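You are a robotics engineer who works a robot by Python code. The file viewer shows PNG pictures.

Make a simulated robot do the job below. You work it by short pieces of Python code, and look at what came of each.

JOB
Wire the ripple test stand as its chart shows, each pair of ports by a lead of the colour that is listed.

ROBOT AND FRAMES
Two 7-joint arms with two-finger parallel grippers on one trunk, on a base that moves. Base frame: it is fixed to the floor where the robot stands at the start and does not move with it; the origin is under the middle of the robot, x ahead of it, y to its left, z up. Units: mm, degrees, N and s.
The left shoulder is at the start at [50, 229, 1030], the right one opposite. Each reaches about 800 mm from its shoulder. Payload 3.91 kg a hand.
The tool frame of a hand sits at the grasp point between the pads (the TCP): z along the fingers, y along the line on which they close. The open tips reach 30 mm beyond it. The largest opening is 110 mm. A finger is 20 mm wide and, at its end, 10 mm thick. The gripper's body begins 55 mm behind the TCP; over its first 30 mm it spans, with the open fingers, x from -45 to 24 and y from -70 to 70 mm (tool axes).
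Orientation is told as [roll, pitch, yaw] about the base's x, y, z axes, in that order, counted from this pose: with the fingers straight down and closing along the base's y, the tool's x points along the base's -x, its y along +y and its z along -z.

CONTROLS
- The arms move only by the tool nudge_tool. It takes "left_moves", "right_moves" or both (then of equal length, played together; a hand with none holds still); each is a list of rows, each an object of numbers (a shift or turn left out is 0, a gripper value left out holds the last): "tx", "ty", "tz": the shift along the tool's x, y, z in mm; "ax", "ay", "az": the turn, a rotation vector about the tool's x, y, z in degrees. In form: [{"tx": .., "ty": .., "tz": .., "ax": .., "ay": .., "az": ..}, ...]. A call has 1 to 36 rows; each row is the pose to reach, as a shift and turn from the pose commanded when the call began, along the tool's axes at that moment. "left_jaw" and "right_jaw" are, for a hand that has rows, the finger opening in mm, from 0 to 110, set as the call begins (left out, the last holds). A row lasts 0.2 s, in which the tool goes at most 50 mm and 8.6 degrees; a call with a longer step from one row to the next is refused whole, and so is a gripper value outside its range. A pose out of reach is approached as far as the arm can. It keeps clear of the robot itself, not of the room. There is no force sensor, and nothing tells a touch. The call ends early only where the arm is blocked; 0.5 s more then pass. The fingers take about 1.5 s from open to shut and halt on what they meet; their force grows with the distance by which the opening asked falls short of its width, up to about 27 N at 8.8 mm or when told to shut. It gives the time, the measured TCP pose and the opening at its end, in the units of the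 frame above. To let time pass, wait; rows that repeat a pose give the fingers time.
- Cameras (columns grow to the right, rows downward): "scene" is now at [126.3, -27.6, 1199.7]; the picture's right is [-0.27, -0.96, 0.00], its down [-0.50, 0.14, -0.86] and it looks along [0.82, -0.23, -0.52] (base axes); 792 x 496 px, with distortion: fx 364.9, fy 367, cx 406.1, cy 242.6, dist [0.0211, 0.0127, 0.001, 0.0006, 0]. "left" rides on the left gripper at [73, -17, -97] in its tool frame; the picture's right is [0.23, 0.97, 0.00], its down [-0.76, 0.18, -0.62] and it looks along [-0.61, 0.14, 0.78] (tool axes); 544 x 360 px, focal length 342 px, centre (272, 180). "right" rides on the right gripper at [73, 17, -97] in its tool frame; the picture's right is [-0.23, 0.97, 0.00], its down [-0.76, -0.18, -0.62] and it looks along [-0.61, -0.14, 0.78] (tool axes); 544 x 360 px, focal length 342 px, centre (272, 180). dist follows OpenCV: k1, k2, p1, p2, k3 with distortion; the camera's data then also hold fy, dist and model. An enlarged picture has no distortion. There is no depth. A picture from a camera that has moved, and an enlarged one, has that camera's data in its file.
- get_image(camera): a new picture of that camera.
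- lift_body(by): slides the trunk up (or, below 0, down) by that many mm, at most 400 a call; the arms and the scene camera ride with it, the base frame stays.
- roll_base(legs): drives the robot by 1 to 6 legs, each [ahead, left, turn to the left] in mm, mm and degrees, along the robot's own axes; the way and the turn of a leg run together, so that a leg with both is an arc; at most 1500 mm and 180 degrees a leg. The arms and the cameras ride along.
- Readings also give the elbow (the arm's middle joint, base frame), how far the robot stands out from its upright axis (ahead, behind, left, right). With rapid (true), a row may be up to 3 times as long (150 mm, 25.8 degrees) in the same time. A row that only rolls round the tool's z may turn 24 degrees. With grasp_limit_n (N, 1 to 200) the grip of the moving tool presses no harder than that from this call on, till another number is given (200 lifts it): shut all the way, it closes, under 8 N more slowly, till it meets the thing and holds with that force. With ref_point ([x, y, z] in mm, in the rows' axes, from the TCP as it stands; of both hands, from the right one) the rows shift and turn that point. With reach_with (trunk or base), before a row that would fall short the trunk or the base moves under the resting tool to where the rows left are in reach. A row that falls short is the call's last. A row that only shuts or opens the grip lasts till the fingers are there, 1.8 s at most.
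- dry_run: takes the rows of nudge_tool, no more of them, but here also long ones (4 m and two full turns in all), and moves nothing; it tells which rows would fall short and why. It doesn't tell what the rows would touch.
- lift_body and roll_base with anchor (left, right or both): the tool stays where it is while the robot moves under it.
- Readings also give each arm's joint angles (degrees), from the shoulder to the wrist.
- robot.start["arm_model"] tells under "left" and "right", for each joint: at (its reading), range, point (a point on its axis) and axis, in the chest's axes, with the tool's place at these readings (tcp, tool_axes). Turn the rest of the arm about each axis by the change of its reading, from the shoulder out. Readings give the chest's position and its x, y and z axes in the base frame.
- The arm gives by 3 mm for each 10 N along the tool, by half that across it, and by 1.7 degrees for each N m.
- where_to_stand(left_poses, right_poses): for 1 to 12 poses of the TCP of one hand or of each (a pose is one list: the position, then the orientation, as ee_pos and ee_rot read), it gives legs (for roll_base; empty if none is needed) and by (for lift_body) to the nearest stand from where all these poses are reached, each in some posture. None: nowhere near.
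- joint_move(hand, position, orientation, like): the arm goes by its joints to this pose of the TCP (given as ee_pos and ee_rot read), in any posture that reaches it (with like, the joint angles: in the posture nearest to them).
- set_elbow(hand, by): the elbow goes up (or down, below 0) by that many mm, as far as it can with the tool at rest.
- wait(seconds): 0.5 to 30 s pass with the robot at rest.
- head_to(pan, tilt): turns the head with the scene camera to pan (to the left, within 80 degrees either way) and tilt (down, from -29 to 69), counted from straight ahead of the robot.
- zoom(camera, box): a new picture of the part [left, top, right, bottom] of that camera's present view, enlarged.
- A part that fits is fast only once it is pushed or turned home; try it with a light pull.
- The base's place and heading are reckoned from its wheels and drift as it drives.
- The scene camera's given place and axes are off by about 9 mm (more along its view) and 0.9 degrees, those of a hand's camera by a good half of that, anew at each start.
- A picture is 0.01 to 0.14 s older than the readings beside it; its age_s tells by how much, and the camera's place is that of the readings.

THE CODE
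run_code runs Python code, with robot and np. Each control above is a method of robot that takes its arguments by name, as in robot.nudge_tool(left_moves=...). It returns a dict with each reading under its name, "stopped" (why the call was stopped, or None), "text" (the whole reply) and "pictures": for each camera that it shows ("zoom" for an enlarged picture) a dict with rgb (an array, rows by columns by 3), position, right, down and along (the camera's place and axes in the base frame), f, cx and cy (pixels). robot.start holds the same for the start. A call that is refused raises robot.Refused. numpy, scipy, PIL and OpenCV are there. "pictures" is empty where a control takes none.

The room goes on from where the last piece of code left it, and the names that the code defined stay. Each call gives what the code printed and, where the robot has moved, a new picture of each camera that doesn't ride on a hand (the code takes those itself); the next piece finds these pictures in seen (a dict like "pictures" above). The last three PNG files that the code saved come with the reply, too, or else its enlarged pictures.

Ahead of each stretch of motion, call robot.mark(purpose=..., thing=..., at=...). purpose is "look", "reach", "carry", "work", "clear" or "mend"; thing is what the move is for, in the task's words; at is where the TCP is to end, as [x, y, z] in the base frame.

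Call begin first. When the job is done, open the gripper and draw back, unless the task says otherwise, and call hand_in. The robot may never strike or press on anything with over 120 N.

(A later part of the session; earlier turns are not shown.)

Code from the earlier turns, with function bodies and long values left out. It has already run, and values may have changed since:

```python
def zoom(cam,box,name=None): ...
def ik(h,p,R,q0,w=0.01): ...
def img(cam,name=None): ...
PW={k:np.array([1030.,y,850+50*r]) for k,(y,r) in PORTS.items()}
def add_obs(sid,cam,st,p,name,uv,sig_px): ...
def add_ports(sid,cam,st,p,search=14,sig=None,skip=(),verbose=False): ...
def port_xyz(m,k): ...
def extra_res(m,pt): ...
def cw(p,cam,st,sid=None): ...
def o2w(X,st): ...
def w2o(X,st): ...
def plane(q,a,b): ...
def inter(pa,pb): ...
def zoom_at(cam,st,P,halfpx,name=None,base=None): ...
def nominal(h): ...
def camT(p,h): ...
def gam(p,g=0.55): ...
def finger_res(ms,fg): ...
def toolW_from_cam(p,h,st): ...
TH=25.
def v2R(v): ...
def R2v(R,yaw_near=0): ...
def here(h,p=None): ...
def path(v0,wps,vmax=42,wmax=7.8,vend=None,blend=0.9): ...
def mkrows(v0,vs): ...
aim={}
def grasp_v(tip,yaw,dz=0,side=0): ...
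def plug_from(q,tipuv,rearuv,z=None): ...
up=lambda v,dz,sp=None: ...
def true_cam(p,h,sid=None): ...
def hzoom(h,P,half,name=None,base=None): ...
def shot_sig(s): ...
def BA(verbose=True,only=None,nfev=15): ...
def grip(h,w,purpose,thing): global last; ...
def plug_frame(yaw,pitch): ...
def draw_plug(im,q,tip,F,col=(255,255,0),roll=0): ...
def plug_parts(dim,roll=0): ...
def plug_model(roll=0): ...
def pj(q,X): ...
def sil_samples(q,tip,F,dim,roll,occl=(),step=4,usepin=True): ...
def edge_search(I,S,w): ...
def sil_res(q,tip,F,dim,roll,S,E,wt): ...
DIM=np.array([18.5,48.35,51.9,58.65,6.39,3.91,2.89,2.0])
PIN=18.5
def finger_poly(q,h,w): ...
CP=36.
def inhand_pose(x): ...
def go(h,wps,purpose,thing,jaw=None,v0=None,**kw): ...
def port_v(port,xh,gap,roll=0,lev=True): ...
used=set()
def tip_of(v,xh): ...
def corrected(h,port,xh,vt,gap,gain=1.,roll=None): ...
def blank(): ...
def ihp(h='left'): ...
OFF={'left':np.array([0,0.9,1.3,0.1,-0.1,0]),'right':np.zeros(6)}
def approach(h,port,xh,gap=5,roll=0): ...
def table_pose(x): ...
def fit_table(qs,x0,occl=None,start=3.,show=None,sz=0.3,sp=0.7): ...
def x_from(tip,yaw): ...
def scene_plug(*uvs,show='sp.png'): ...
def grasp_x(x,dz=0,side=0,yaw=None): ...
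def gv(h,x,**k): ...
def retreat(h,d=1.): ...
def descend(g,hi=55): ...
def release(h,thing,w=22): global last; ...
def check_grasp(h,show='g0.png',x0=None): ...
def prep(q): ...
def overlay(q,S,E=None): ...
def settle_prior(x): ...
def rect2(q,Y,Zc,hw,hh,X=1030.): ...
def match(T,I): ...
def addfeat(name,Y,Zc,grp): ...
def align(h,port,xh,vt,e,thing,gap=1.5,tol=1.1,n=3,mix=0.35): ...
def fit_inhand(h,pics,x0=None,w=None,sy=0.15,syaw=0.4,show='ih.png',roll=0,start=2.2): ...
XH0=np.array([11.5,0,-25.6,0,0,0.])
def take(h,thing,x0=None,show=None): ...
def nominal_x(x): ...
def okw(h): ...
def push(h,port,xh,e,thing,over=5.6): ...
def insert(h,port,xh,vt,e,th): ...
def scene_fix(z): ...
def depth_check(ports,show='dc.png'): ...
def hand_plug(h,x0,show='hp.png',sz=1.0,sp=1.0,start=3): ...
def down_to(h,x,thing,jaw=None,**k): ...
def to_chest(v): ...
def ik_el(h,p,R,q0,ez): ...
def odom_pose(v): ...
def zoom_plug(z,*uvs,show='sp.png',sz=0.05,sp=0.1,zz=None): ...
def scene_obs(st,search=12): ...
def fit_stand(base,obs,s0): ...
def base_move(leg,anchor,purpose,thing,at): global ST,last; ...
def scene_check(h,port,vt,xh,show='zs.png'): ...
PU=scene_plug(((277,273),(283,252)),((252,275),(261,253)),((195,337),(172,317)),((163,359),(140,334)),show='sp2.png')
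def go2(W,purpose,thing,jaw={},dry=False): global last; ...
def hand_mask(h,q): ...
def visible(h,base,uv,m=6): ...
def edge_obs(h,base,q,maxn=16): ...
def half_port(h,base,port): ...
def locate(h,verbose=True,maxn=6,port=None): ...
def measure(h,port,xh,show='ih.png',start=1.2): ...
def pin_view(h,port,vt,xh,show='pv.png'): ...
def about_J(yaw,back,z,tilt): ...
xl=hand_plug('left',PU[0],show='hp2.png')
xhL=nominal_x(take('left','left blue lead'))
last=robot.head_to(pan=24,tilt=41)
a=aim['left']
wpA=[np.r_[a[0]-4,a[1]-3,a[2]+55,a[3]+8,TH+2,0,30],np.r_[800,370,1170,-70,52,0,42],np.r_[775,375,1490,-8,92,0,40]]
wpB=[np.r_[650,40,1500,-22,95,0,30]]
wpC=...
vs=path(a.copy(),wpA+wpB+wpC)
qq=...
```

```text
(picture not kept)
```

```python
wpA=[np.r_[a[0]-8,a[1]-8,a[2]+45,a[3]+15,TH-2,0,30],np.r_[795,345,1010,-45,26,0,42],np.r_[780,360,1240,-5,62,0,42],np.r_[775,370,1490,5,92,0,42]]
wpB=[np.r_[650,45,1500,-10,95,0,32]]
wpC=[np.r_[650,15,1440,-10,92,0,22],np.r_[700,-105,1300,-8,78,0,34],np.r_[820,-235,1080,-3,45,0,40],np.r_[912,-288,935,0,TH,0,36]]+approach('left','S+',xhL,gap=7)
go('left',wpA,'carry','blue',dry=True)
go('left',wpA+wpB,'carry','blue',dry=True)
go('left',wpA+wpB+wpC,'carry','blue',dry=True)
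blank()
```

```text
27 rows: every row is in reach
38 rows: every row is in reach
62 rows: left hand would fall short: row 22, 23, 24, 25, 26, 27, 28, 29, 30, 31 (row 22: the arm would meet the robot's body; short by 43.0 mm and 4.0 degrees; another posture of the arm reaches the last pose; with reach_with the robot looks for a place from which the rows are in reach)
at 281 s; pictures: scene, b.png
```

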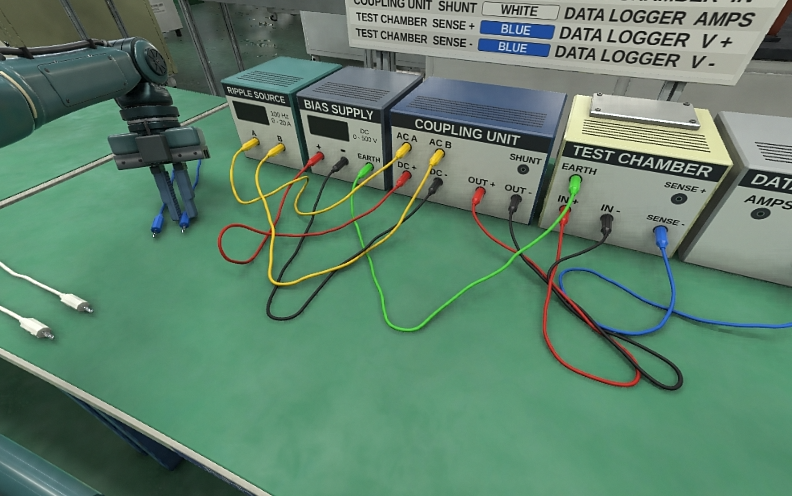

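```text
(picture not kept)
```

```python
wpB=[np.r_[660,45,1500,-30,95,0,32]]
wpC=[np.r_[662,15,1440,-34,92,0,22],np.r_[755,-90,1300,-40,74,0,34],np.r_[850,-225,1080,-18,44,0,40],np.r_[915,-288,935,0,TH,0,36]]+approach('left','S+',xhL,gap=7)
vs=path(a.copy(),wpA+wpB+wpC);d=robot.dry_run(left_moves=mkrows(a,vs[::-1][::2][::-1]))['text'];print(d)
if d=='every row is in reach':
    go('left',wpA+wpB,'carry','left blue lead')
    S=img('scene')
blank()
```

```text
every row is in reach
38 rows; at [ 660.1   46.7 1497.5  -29.9   94.8    0. ] err [ 0.1  1.7 -2.5  0.1 -0.2  0. ] w 10.8 q [151.8, 48.0, -54.8, 86.1, 93.9, -81.4, 32.2] chest z 1018.4
at 291 s; pictures: scene, b.png
```

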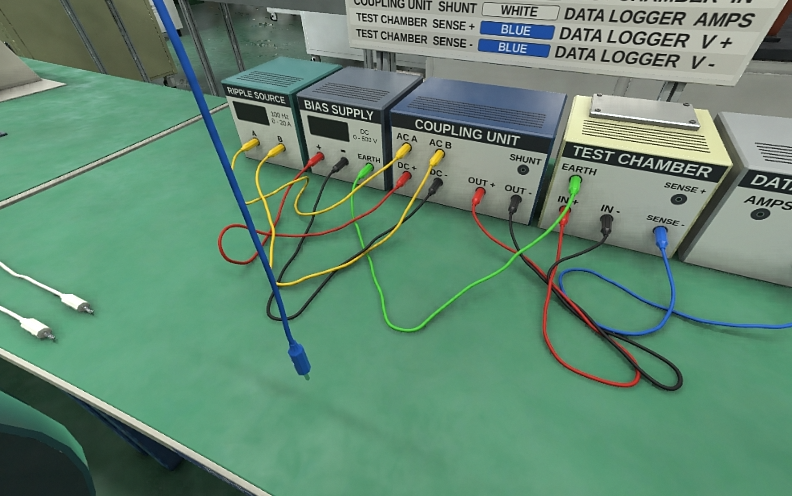

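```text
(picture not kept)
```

```python
xhL=fit_inhand('left',ihp(),xhL,show=None,start=1.2);xn=nominal_x(xhL);xn[2]=xhL[2]
wpC=[np.r_[662,15,1440,-34,92,0,22],np.r_[755,-90,1300,-40,74,0,34],np.r_[850,-225,1080,-18,44,0,40],np.r_[915,-288,935,0,TH,0,36]]+approach('left','S+',xn,gap=7.5)
if go('left',wpC,'carry','left blue lead to TEST CHAMBER SENSE+'): vtL,xhL,eL=measure('left','S+',xn)
```

```text
in hand [ 13.7  -0.1 -26.8  -0.1  -0.5   1. ] tip [ 49.73  -0.17 -27.09] med 0.28
26 rows; at [ 972.8 -292.   922.4   -0.    25.3   -0. ] err [-0.1 -0.   0.   0.1  0.1 -0. ] w 10.8 q [105.3, -12.4, -99.8, 54.5, 86.4, -77.9, 67.4] chest z 1019.7
['AMPS:4', 'IN-:2', 'TE:3', 'IN+:2'] 0 edges; res [0.2 0.2 0.3] true-aim [ 0.61  0.51 -0.33  0.1   0.09  0.01]
in hand [ 14.   -0.  -27.   -0.1  -0.9   1. ] tip [ 49.98  -0.05 -27.61] med 0.2
tip-port [-6.31 -1.34 -0.25] axis yaw,pitch [-0.1 -0.6]
at 297 s; pictures: scene, ih.png
```

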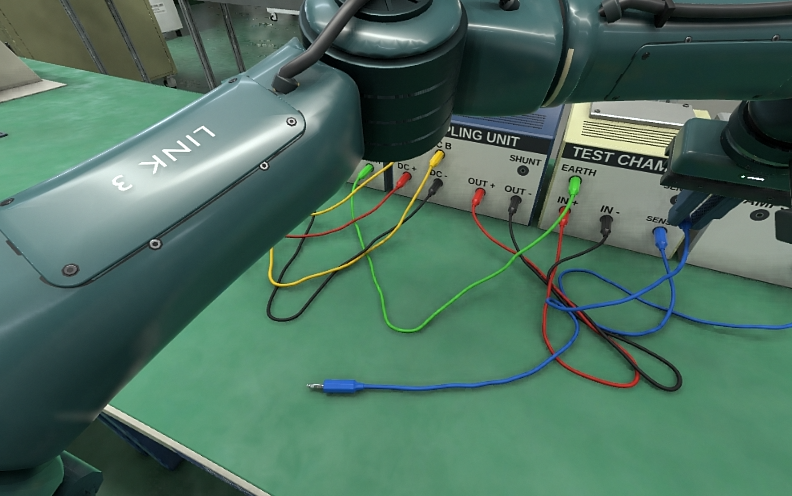

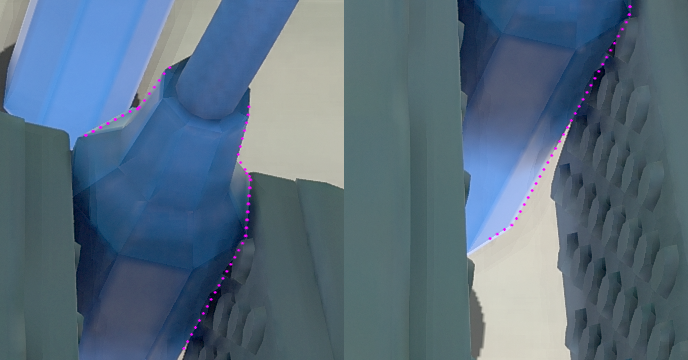

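```python
OFF['left']=np.array([0.3,1.0,-0.4,0.1,0.1,0])
vtL,xhL,eL=insert('left','S+',xhL,vtL,eL,'left blue lead into TEST CHAMBER SENSE+')
W1=zoom('scene',[280,345,412,428],'w1.png')
```

```text
4 rows; at [ 977.5 -290.3  920.6   -0.1   25.7    0.4] err [-0.2  0.6 -1.6  0.  -0.1  0.4] w 10.8 q [105.0, -12.6, -100.0, 53.6, 86.0, -77.7, 66.8] chest z 1019.7
['AMPS:4', 'IN-:2', 'TE:3', 'IN+:2'] 0 edges; res [0.3 0.3 0.4] true-aim [ 0.09  0.49 -0.95  0.09 -0.07  0.27]
in hand [ 13.6  -0.1 -26.7  -0.1  -0.4   1.2] tip [ 49.56  -0.21 -26.93] med 0.34
tip-port [-2.33 -0.38 -0.04] axis yaw,pitch [-0.1  0.4]
9 rows; at [ 997.9 -289.8  921.     0.    24.9    0.3] err [-6.2  0.8 -1.3  0.1 -1.   0.3] w 10.8 q [103.1, -16.3, -99.1, 42.8, 86.5, -78.0, 59.6] chest z 1020.2
['AMPS:4', 'S-:1', 'IN-:2', 'TE:2', 'IN+:2'] 0 edges; res [0.2 0.2 0.3] true-aim [-5.47  0.63 -0.24  0.13 -0.96  0.37]
in hand [ 14.   -0.  -26.9   0.1  -0.1   0.9] tip [ 49.96   0.07 -27.01] med 0.3
tip-port [18.53  0.39 -0.16] axis yaw,pitch [ 0.2 -0.3]
depth by hand travel 18.13
HOME
at 300 s; pictures: scene, ih.png, w1.png
```

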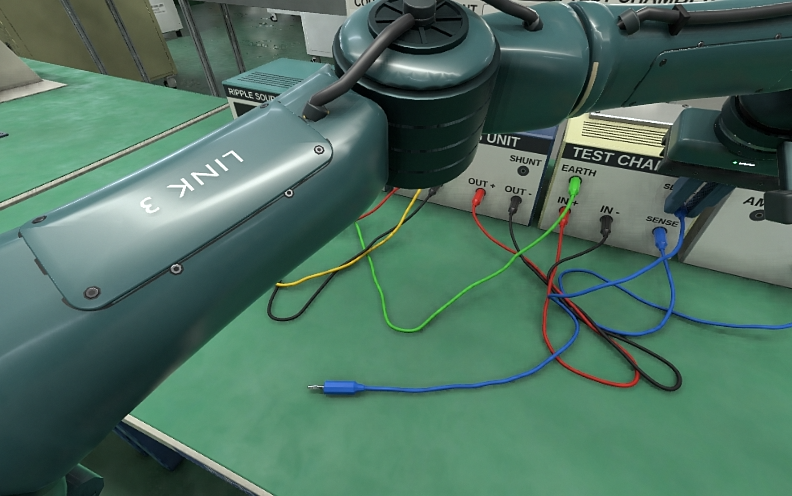

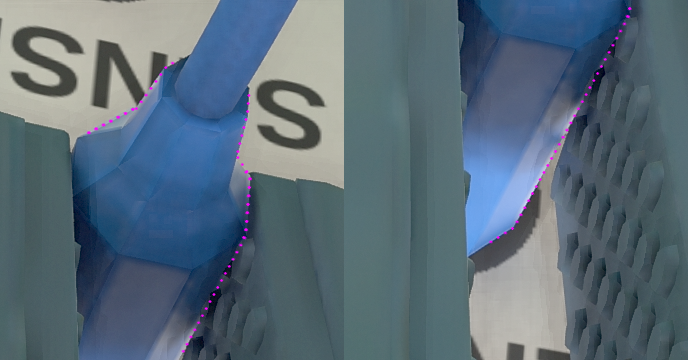

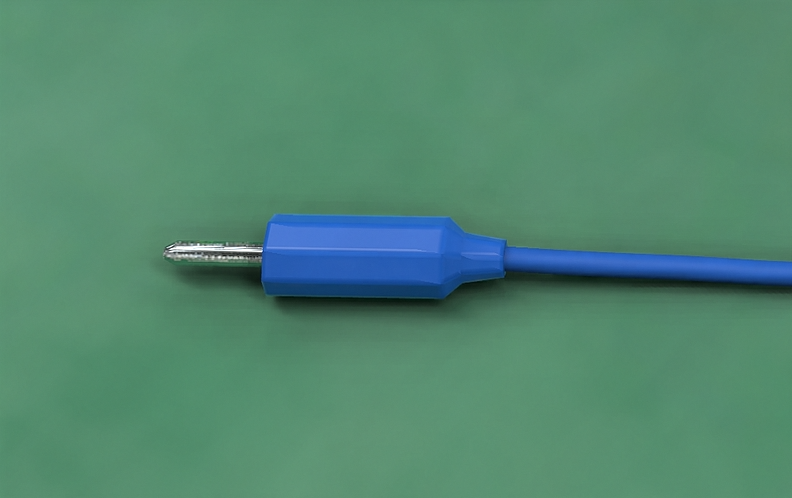

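```python
PB=zoom_plug(W1,((163,251),(506,258)))
release('left','left blue lead');gl=gv('left',PU[3])
ok=go('left',[retreat('left'),np.r_[915,-220,965,-8,TH,0],np.r_[720,220,950,-65,TH,0],up(gl,60),up(gl,34,22)],'reach','white lead',jaw=26)
if ok:
    OFF['right']=np.array([1.0,-0.6,2.0,0.1,0,0]);g=gv('right',PB[0]);g[:2]-=[0.7,0]
    if go('right',descend(g,65),'reach','left blue lead, second plug',jaw=28): x0=check_grasp('right')
    xl=hand_plug('left',PU[3])
```

```text
len 58.3 plug tip [669.8  36.8 806. ] yaw,pitch,roll [112.3  -0.   -2.7] z 806.0 med 0.27
jaw 21.6 None
23 rows; at [612.8 377.9 866.8 -93.5  24.9   0.1] err [-0.4  2.3  0.7  0.1 -0.1  0.1] w 25.9 q [90.5, 115.0, -87.5, 97.0, 113.6, -101.7, -109.3] chest z 1024.6
20 rows; at [687.   -9.  831.3 112.6  25.1   0.3] err [-0.5 -1.3  1.6  0.3  0.1  0.3] w 27.7 q [108.9, -4.3, -109.0, 102.7, 112.6, -42.5, -15.6] chest z 1023.8
in hand [ 10.   -1.6 -24.1  -0.5  -1.1   0.1] tip [ 46.02  -1.92 -24.78] med 0.18
plug tip [610.4 334.4 808.8] yaw,pitch,roll [-92.   -4.3   8.7] z 811.5 med 0.29
at 310 s; pictures: scene, sp.png, g0.png, hp.png
```

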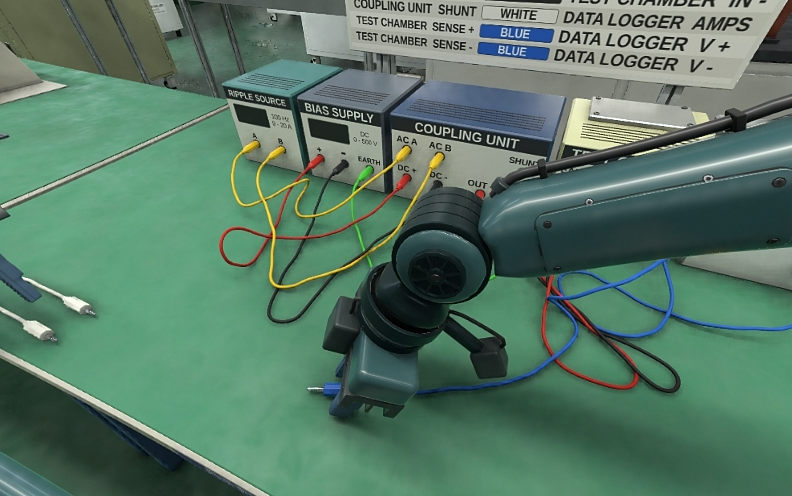

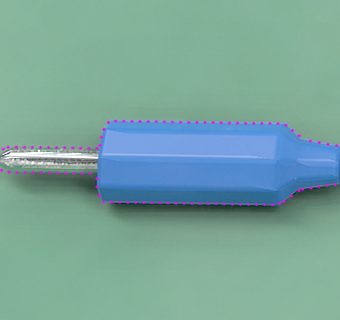

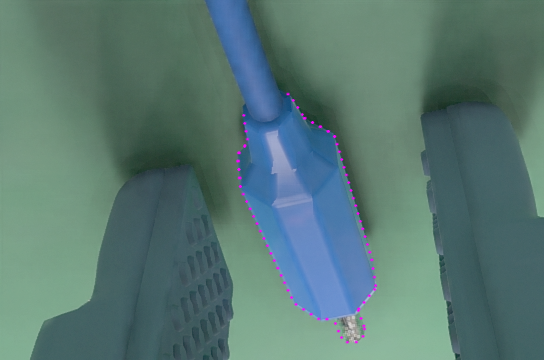

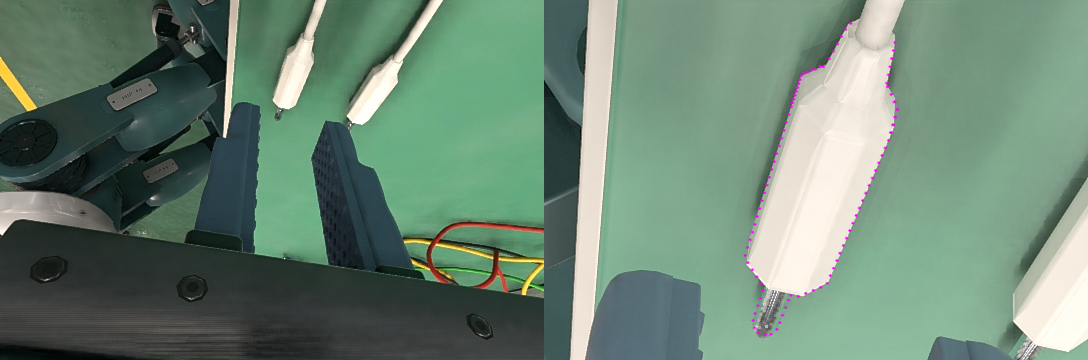

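```python
import inspect
xhR=nominal_x(take('right','blue lead SENSE+ - V+',x0=np.array([11.5,0,-25.7,0,0,0.]),show='ih.png'));print(xhR)
img('scene','s.png');img('right','r.png')
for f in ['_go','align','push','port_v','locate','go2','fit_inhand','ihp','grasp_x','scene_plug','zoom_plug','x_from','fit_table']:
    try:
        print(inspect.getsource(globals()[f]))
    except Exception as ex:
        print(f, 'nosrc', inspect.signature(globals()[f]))
```

```text
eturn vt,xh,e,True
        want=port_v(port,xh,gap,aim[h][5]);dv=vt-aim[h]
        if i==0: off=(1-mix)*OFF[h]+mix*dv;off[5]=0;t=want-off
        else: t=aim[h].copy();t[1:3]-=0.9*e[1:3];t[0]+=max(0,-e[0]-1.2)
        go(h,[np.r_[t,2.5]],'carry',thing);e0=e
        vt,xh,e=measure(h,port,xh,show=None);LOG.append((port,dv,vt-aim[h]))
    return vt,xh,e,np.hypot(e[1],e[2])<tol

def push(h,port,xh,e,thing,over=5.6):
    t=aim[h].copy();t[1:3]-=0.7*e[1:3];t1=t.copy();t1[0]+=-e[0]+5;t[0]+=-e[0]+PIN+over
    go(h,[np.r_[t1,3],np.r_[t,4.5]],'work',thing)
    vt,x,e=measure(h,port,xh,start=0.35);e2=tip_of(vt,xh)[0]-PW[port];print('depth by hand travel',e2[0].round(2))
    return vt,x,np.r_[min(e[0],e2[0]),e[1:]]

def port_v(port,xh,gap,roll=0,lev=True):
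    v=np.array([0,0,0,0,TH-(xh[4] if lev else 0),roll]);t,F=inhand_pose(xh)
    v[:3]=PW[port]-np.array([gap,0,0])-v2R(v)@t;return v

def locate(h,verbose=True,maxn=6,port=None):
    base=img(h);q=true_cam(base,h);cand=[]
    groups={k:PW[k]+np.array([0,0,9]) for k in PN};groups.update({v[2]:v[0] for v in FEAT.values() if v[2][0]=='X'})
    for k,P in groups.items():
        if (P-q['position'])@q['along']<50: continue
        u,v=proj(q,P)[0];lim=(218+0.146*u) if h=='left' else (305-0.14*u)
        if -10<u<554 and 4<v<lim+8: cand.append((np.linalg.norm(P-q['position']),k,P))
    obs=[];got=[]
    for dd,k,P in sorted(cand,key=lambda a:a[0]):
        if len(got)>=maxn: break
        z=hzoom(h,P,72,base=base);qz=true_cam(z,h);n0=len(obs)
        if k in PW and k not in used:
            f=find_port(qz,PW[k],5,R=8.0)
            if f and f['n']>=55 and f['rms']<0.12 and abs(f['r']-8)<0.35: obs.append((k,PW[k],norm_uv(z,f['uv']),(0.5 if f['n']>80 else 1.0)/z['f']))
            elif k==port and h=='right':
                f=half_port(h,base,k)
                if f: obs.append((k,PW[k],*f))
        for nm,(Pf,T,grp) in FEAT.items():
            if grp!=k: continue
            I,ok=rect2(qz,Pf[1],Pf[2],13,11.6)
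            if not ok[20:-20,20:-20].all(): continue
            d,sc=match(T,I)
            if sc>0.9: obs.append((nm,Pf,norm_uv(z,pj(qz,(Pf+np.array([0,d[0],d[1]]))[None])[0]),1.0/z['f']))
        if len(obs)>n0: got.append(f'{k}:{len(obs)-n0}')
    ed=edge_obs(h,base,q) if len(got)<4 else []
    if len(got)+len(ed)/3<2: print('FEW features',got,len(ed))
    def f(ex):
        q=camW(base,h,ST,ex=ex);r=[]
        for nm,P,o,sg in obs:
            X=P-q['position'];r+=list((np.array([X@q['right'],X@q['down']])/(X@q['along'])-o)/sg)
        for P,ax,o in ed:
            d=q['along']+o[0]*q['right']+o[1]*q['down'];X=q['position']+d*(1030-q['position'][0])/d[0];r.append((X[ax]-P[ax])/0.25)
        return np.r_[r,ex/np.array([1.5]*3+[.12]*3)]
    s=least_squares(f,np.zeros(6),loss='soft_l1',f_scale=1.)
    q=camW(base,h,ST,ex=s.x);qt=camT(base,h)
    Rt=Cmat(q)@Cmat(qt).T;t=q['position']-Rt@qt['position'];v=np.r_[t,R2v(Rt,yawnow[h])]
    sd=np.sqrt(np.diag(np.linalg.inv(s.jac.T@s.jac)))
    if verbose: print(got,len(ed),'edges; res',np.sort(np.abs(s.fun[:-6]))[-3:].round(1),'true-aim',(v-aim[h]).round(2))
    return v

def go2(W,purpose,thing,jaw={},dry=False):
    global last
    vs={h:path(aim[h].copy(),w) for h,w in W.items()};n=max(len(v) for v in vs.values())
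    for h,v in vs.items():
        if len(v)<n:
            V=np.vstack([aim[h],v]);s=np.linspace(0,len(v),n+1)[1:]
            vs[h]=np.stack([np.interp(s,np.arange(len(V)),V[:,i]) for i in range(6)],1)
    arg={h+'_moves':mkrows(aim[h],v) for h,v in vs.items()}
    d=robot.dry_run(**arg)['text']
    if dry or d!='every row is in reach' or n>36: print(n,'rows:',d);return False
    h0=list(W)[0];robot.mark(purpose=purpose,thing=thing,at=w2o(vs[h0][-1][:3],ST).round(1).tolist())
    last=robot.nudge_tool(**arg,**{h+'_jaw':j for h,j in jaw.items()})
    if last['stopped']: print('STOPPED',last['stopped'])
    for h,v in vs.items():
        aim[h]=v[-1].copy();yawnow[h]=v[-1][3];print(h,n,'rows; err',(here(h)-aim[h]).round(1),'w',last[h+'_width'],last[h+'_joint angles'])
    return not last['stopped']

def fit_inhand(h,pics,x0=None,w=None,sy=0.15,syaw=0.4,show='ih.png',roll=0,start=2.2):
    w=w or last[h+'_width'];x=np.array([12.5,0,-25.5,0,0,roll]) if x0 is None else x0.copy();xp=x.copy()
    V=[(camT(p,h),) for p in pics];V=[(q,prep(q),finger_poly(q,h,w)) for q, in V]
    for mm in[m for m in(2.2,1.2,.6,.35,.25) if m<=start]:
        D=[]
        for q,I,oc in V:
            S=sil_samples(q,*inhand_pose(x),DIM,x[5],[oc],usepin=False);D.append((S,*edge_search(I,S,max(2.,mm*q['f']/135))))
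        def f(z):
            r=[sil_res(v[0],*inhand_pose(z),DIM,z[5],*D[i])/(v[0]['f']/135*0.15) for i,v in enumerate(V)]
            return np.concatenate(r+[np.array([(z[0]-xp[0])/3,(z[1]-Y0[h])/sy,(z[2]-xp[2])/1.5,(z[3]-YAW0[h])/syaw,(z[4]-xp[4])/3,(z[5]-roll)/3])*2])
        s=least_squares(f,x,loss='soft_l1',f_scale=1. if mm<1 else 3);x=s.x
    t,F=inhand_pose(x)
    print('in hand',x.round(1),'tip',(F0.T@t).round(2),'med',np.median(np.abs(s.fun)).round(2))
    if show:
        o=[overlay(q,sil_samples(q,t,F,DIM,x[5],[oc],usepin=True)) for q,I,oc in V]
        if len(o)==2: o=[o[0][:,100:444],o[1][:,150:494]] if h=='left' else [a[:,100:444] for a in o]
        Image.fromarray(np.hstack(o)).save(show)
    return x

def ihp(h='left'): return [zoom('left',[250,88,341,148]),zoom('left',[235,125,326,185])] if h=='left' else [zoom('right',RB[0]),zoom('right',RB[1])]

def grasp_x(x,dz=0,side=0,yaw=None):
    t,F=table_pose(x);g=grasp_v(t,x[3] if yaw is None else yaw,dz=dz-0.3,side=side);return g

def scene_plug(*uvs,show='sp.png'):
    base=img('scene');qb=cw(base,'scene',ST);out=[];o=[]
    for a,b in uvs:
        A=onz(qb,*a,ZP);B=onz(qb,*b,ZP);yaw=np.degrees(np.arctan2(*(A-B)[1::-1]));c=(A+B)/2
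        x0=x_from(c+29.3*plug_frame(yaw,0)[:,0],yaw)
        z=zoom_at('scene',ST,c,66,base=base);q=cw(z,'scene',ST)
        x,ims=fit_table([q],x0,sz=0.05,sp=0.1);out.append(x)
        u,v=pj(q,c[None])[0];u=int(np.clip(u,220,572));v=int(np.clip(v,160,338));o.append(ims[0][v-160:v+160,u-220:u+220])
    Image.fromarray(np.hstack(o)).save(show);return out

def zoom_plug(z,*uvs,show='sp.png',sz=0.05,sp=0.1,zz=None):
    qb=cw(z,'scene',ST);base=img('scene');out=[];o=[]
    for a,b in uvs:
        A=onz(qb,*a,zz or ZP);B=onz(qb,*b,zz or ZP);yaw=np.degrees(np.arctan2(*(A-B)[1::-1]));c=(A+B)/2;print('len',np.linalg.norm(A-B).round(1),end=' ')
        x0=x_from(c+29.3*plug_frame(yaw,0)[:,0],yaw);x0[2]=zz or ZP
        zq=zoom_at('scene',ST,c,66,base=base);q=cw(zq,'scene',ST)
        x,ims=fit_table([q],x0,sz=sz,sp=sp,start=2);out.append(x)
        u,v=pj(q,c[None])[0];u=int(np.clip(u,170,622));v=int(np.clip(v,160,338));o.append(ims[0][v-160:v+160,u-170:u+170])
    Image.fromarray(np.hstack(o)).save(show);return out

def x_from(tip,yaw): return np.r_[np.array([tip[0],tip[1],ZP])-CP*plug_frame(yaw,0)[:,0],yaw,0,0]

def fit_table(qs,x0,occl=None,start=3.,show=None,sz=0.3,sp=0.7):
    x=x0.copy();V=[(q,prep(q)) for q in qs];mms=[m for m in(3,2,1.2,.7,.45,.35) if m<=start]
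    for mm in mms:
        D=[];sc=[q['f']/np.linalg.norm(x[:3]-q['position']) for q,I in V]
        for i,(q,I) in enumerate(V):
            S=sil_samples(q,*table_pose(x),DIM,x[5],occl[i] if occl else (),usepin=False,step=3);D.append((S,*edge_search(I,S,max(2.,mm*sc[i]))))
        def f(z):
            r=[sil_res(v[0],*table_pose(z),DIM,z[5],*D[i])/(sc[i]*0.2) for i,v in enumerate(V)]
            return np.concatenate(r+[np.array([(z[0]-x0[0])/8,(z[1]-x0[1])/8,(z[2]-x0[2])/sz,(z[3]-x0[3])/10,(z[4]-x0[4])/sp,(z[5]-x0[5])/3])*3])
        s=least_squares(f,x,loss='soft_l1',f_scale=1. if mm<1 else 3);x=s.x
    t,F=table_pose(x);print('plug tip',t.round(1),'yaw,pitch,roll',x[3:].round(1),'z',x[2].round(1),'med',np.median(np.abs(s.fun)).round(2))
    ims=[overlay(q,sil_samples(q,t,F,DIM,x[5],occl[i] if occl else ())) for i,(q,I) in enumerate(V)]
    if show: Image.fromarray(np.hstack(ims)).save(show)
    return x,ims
at 311 s; pictures: scene, ih.png, s.png, r.png
```

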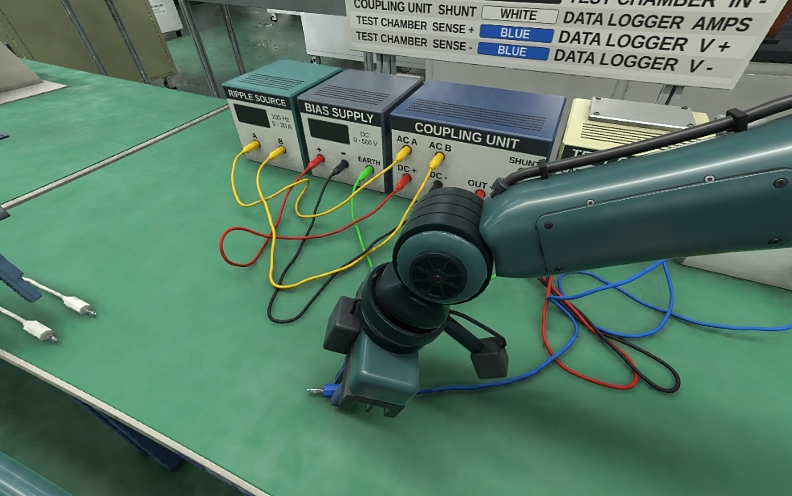

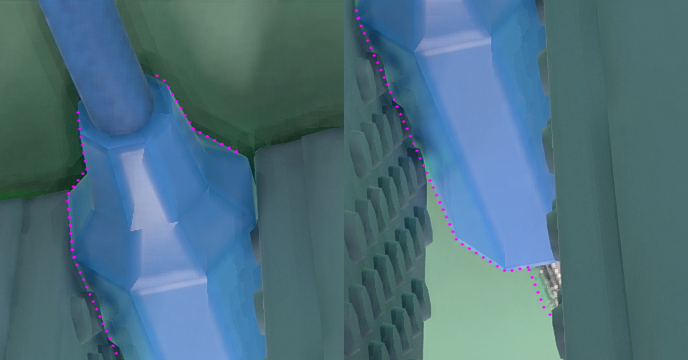

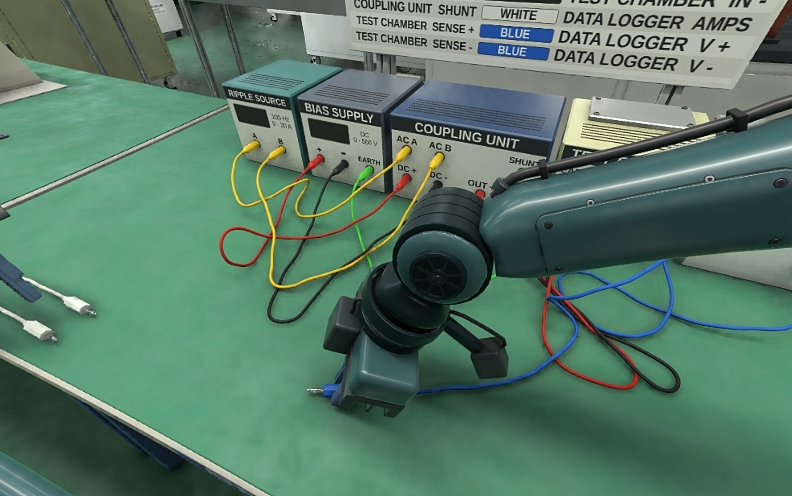

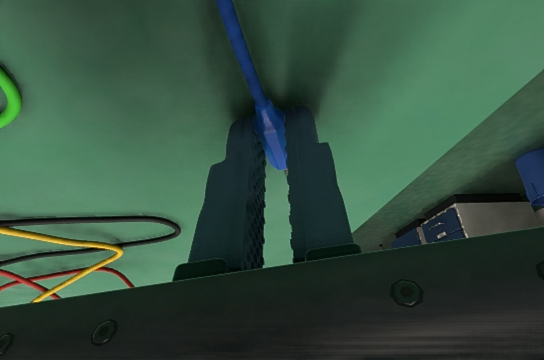

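```python
print(xhR,last['right_width'],aim['right'])
OFF['right']=np.array([1.0,-0.2,1.8,0.1,-0.1,0])
print({k:v.round(0).tolist() for k,v in PW.items()})
ap=approach('right','V+',xhR,gap=7.5);print(ap)
a=aim['right']
wp=[up(a,25,20),np.r_[720,-90,900,85,25,0,45],np.r_[800,-260,945,40,25,0,45],np.r_[890,-410,945,6,25,0,45]]+ap
go('right',wp,'carry','blue lead SENSE+ - V+',dry=True)
```

```text
[ 11.6    0.   -25.4    0.    -0.3    0.15] 10.9 [687.47  -7.71 829.7  112.31  25.     0.  ]
{'A': [1030.0, 395.0, 845.0], 'B': [1030.0, 335.0, 845.0], '+': [1030.0, 250.0, 845.0], '-': [1030.0, 200.0, 845.0], 'BE': [1030.0, 150.0, 845.0], 'DC+': [1030.0, 80.0, 845.0], 'DC-': [1030.0, 25.0, 845.0], 'ACA': [1030.0, 80.0, 895.0], 'ACB': [1030.0, 25.0, 895.0], 'OUT+': [1030.0, -45.0, 845.0], 'OUT-': [1030.0, -100.0, 845.0], 'SHUNT': [1030.0, -100.0, 895.0], 'TE': [1030.0, -170.0, 895.0], 'IN+': [1030.0, -170.0, 845.0], 'IN-': [1030.0, -225.0, 845.0], 'S-': [1030.0, -290.0, 845.0], 'S+': [1030.0, -290.0, 895.0], 'AMPS': [1030.0, -370.0, 895.0], 'V+': [1030.0, -440.0, 895.0], 'V-': [1030.0, -440.0, 845.0]}
[array([ 953.77, -439.91,  918.58,   -0.1 ,   25.4 ,    0.  ,   32.  ]), array([ 967.77, -439.91,  918.58,   -0.1 ,   25.4 ,    0.  ,   12.  ]), array([ 973.77, -439.91,  918.58,   -0.1 ,   25.4 ,    0.  ,    5.  ])]
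22 rows: every row is in reach
at 311 s; pictures: scene
```

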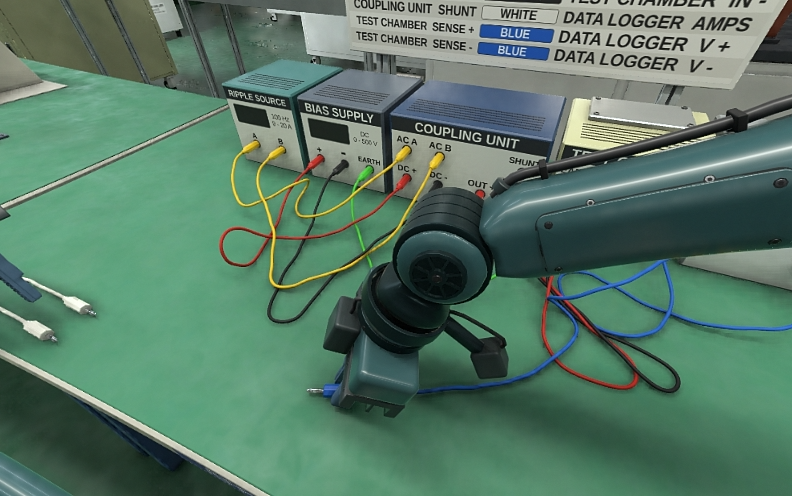

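```python
th='blue lead SENSE+ - V+'
if go('right',wp,'carry',th):
    vt,xhR,e=measure('right','V+',xhR)
img('right','r.png')
```

```text
22 rows; at [ 973.5 -441.1  918.8    0.3   25.4    0.1] err [-0.3 -1.2  0.2  0.4 -0.   0.1] w 10.9 q [122.4, 48.1, -122.8, 96.4, 91.7, -62.3, 46.8] chest z 1023.6
['V+:1', 'AMPS:4'] 13 edges; res [0.5 0.6 1.1] true-aim [-0.1  -0.04  0.15  0.33 -0.   -0.26]
in hand [ 11.    0.1 -24.5   0.   -0.6   1.2] tip [ 46.98   0.13 -24.85] med 0.22
tip-port [-9.18  0.37 -0.83] axis yaw,pitch [ 0.3 -0.2]
at 316 s; pictures: scene, ih.png, r.png
```

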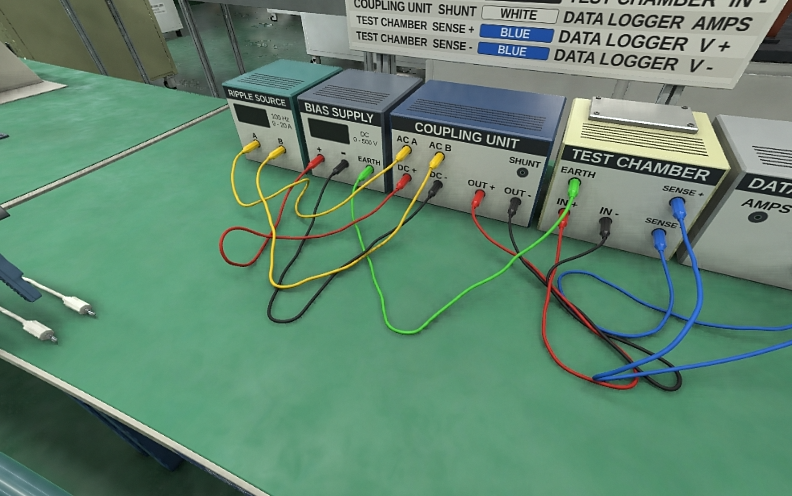

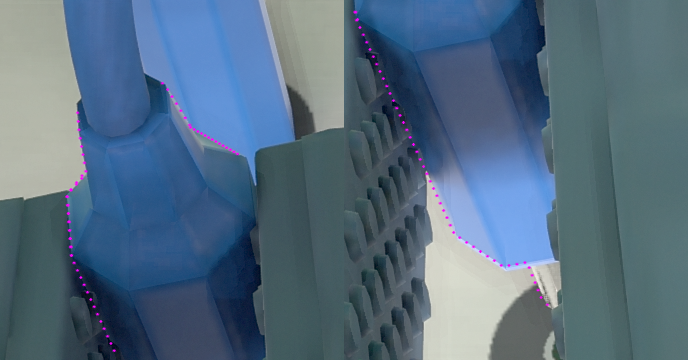

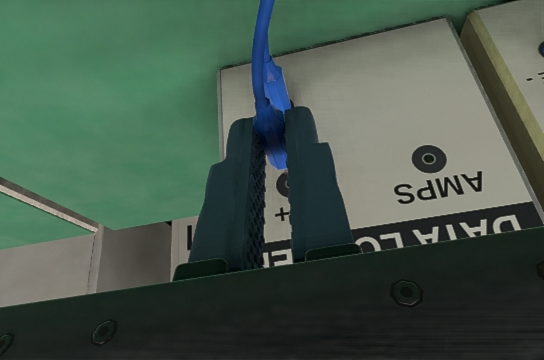

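```python
xm=np.array([11.3,0.0,-25.0,0,-0.45,0.6]);e=tip_of(vt,xm)[0]-PW['V+'];print(e)
vt,xhR,e=insert('right','V+',xm,vt,e,th)
img('right','r.png')
```

```text
[-8.86  0.24 -1.26]
5 rows; at [ 980.6 -440.8  919.7    0.3   25.4   -0.1] err [ 0.2 -0.9  1.   0.4 -0.2 -0.1] w 10.9 q [121.6, 47.2, -122.3, 94.4, 92.3, -62.3, 45.7] chest z 1023.6
['V+:1', 'AMPS:4'] 9 edges; res [0.6 0.7 0.9] true-aim [ 0.45 -0.26  0.59  0.4  -0.14 -0.25]
in hand [ 10.3   0.3 -23.8   0.1  -0.2   0.9] tip [ 46.27   0.34 -23.97] med 0.25
tip-port [-2.74  0.29  0.6 ] axis yaw,pitch [0.3 0.1]
9 rows; at [1000.  -440.6  920.     0.1   24.4   -0.4] err [-7.2 -0.4  1.7  0.2 -1.1 -0.4] w 10.9 q [119.0, 43.8, -120.8, 87.5, 94.7, -63.2, 42.1] chest z 1024.0
['AMPS:3'] 9 edges; res [0.5 0.6 0.7] true-aim [-6.7   0.16  1.95  0.13 -1.13 -0.46]
in hand [ 11.8   0.  -24.9   0.1   0.4   0.1] tip [ 47.79   0.07 -24.63] med 0.25
tip-port [18.04 -0.07  0.08] axis yaw,pitch [ 0.1 -0.2]
depth by hand travel 16.54
at 319 s; pictures: scene, ih.png, r.png
```

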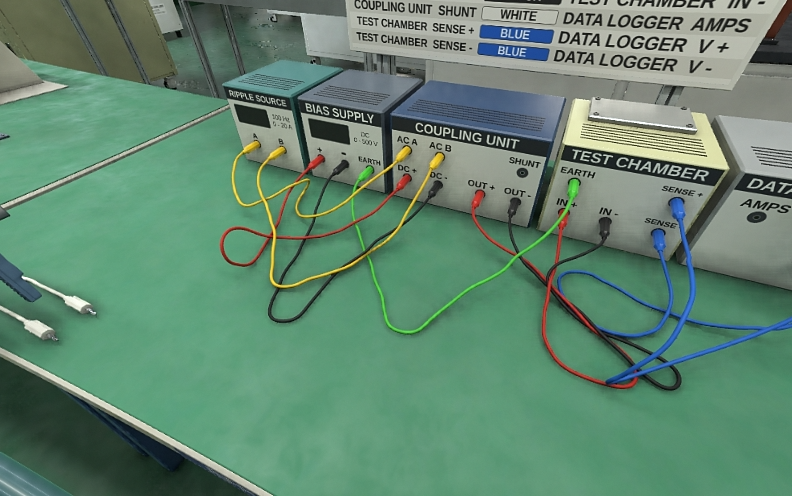

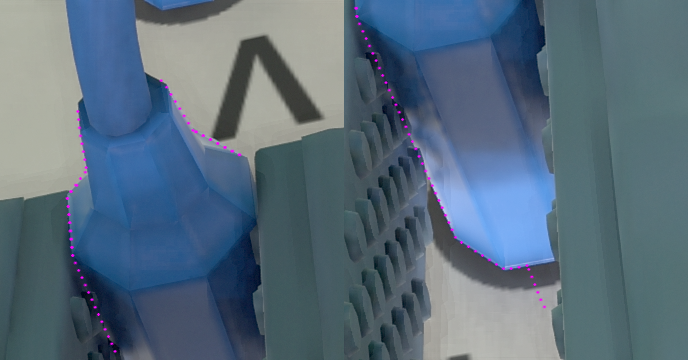

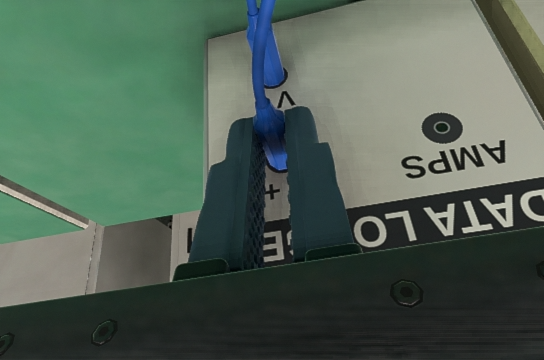

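```python
used.add('V+')
print(PU[3],PU[2],xl)
x0=PU[3].copy();x0[5]=0
xl2=hand_plug('left',x0,sz=0.1,sp=0.15,start=2)
print(xl2, gv('left',xl2), gv('left',PU[3]), aim['left'])
for Y in (120,160,200,240,280):
    for yaw in (90,105):
        v=np.array([665,Y,830,yaw,25,0.])
        print(Y,yaw,robot.dry_run(right_moves=mkrows(aim['right'],path(aim['right'],[np.r_[900,-440,960,0,25,0],np.r_[750,-200,930,50,25,0],up(v,50),v],vmax=140,wmax=25)))['text'][:150])
```

```text
[612.4  363.69 806.   -93.57  -0.01  14.75] [652.31 361.61 806.   -92.84  -0.01  -1.54] [611.67 370.23 811.46 -91.96  -4.3    8.7 ]
plug tip [610.4 330.3 806. ] yaw,pitch,roll [-92.9  -0.   -1.3] z 806.0 med 0.11
[612.22 366.25 806.   -92.9   -0.03  -1.33] [612.85 378.14 832.1  -92.9   25.     0.  ] [613.18 375.57 832.1  -93.57  25.     0.  ] [613.18 375.57 866.1  -93.57  25.     0.  ]
120 90 right hand would fall short: row 8 (row 8: joint 2 at its end (1 is at the shoulder); short by 7.0 mm and 1.0 degrees; no clear posture reaches the la
120 105 every row is in reach
160 90 right hand would fall short: row 7, 8 (row 7: joint 2 at its end (1 is at the shoulder); short by 31.0 mm and 3.0 degrees; no clear posture reaches th
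160 105 right hand would fall short: row 7, 8 (row 7: joint 2 at its end (1 is at the shoulder); short by 28.0 mm and 4.0 degrees; no clear posture reaches th
200 90 right hand would fall short: row 7, 8 (row 7: joint 2 at its end (1 is at the shoulder); short by 74.0 mm and 6.0 degrees; no clear posture reaches th
200 105 right hand would fall short: row 7, 8 (row 7: joint 2 at its end (1 is at the shoulder); short by 70.0 mm and 9.0 degrees; no clear posture reaches th
240 90 right hand would fall short: row 7, 8, 9 (row 7: joint 2 at its end (1 is at the shoulder); short by 39.0 mm and 3.0 degrees; no clear posture reaches
240 105 right hand would fall short: row 7, 8, 9 (row 7: joint 2 at its end (1 is at the shoulder); short by 35.0 mm and 4.0 degrees; no clear posture reaches
280 90 right hand would fall short: row 7, 8, 9 (row 7: joint 2 at its end (1 is at the shoulder); short by 70.0 mm and 5.0 degrees; no clear posture reaches
280 105 right hand would fall short: row 7, 8, 9 (row 7: joint 2 at its end (1 is at the shoulder); short by 66.0 mm and 8.0 degrees; no clear posture reaches
at 319 s; pictures: scene, hp.png
```

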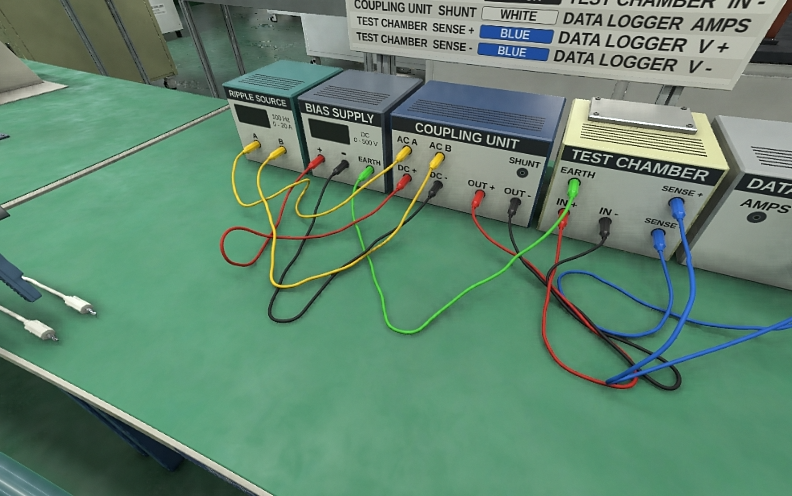

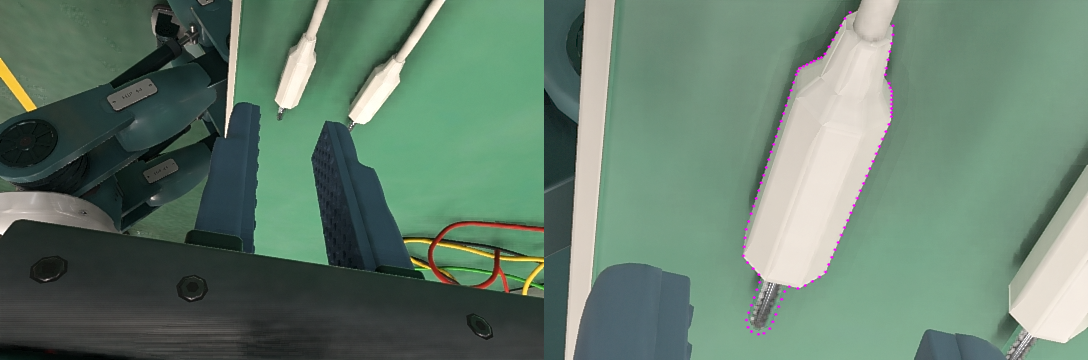

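```python
release('right',th)
g=gv('left',xl2);g[1]-=0.8
thw='white lead SHUNT - AMPS'
r=retreat('right')
ok=go('right',[r,np.r_[880,-480,975,0,25,0,40],np.r_[760,-620,990,0,25,0,45]],'clear',th)
if ok:
    go('left',[up(g,10,20),np.r_[g,9]],'reach',thw)
    print(check_grasp('left'))
    img('right','r.png')
```

```text
jaw 22.1 None
11 rows; at [ 760.6 -619.9  993.9    0.1   25.1   -0.1] err [ 0.6  0.1  3.9  0.1  0.1 -0.1] w 22.1 q [146.7, 99.4, -110.5, 120.5, 90.9, -101.8, 22.6] chest z 1022.8
5 rows; at [612.9 378.9 831.7 -93.   24.8   0.2] err [ 0.   1.6 -0.4 -0.1 -0.2  0.2] w 25.9 q [89.9, 114.9, -93.3, 96.5, 112.7, -95.8, -111.7] chest z 1022.8
in hand [ 12.9  -0.3 -23.9   0.3  -0.6  -0.2] tip [ 48.86  -0.05 -24.28] med 0.03
[ 12.86  -0.26 -23.9    0.33  -0.61  -0.15]
at 324 s; pictures: scene, g0.png, r.png
```

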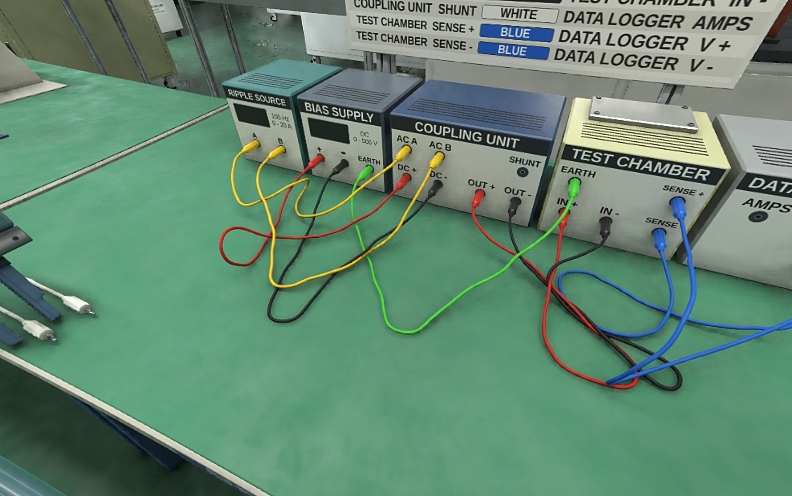

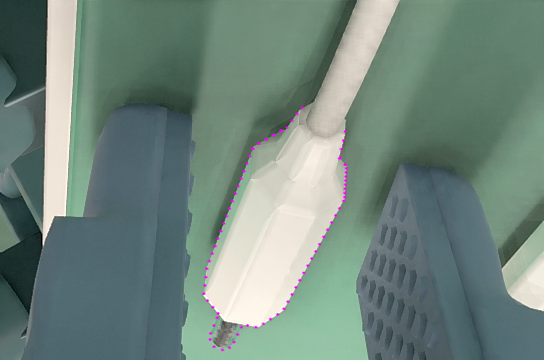

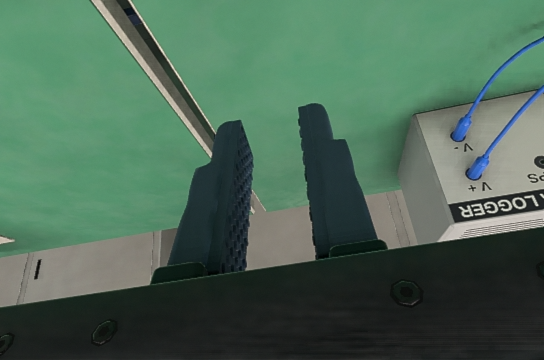

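```python
xraw=take('left',thw,x0=np.array([13.5,0,-25.0,0,0,0.]),show='ih.png');print(xraw,last['left_width'])
print(DIM,XH0,CP,PIN)
img('left','l.png')
a=aim['left']
wp=[up(a,25,20),np.r_[625,250,875,-85,25,0,45],np.r_[660,0,885,-55,25,0,45],np.r_[740,-230,900,-25,25,0,45]]
go('left',wp,'carry',thw,dry=True)
```

```text
jaw 10.5 None
in hand [ 15.4  -0.  -25.7  -0.    1.2  -4.9] tip [ 51.35  -0.06 -24.99] med 0.45
[ 15.36  -0.04 -25.73  -0.03   1.18  -4.93] 10.5
[18.5  48.35 51.9  58.65  6.39  3.91  2.89  2.  ] [ 11.5   0.  -25.6   0.    0.    0. ] 36.0 18.5
17 rows: left hand would fall short: row 8, 9, 10, 11, 12, 13, 14, 15, 16, 17 (row 8: joint 4 at its end (1 is at the shoulder); short by 20.0 mm and 2.0 degrees; another posture of the arm reaches the last pose; with reach_with the robot looks for a place from which the rows are in reach)
at 324 s; pictures: scene, ih.png, l.png
```

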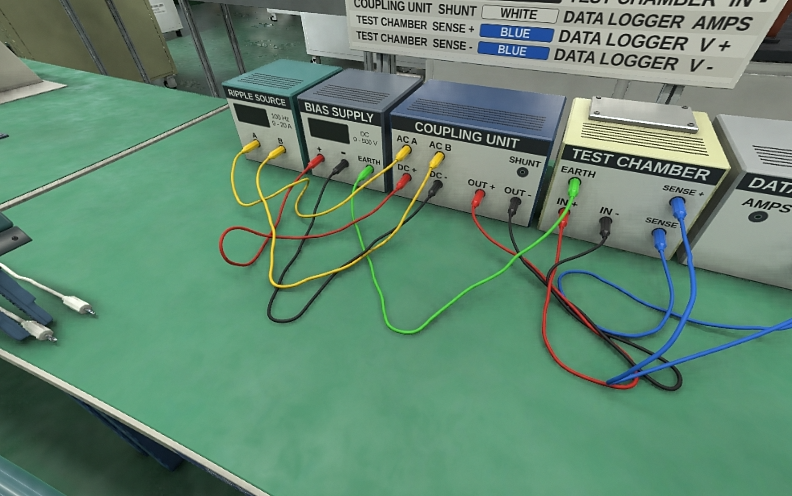

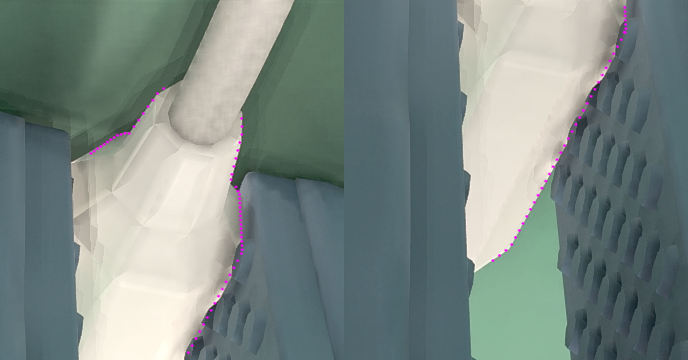

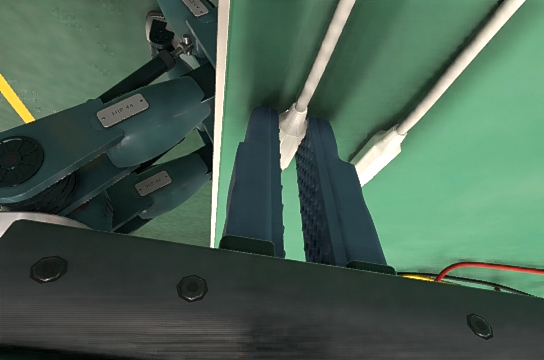

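```python
P=ihp('left')
for x0 in ([12.5,0,-25.5,0,0,0],[14,0,-25.7,0,0,0],[13.5,0,-24.5,0,0,0]):
    x=fit_inhand('left',P,np.array(x0,float),start=1.2,show='ih.png')
for w in ([[660,250,885,-85],[730,60,900,-62],[765,-230,905,-35]],[[680,250,885,-85],[760,60,900,-62],[780,-240,905,-35]]):
    wp=[up(a,25,20)]+[np.r_[p,25,0,45] for p in w]
    go('left',wp,'carry',thw,dry=True)
```

```text
in hand [ 15.2  -0.  -25.8   0.    0.8  -0.6] tip [ 51.19  -0.01 -25.26] med 0.37
in hand [ 15.   -0.  -25.8   0.1   0.5   3.6] tip [ 51.03   0.05 -25.45] med 0.52
in hand [ 15.   -0.  -25.7   0.1   0.5   3.7] tip [ 50.96   0.04 -25.42] med 0.5
18 rows: every row is in reach
18 rows: every row is in reach
at 324 s; pictures: scene, ih.png
```

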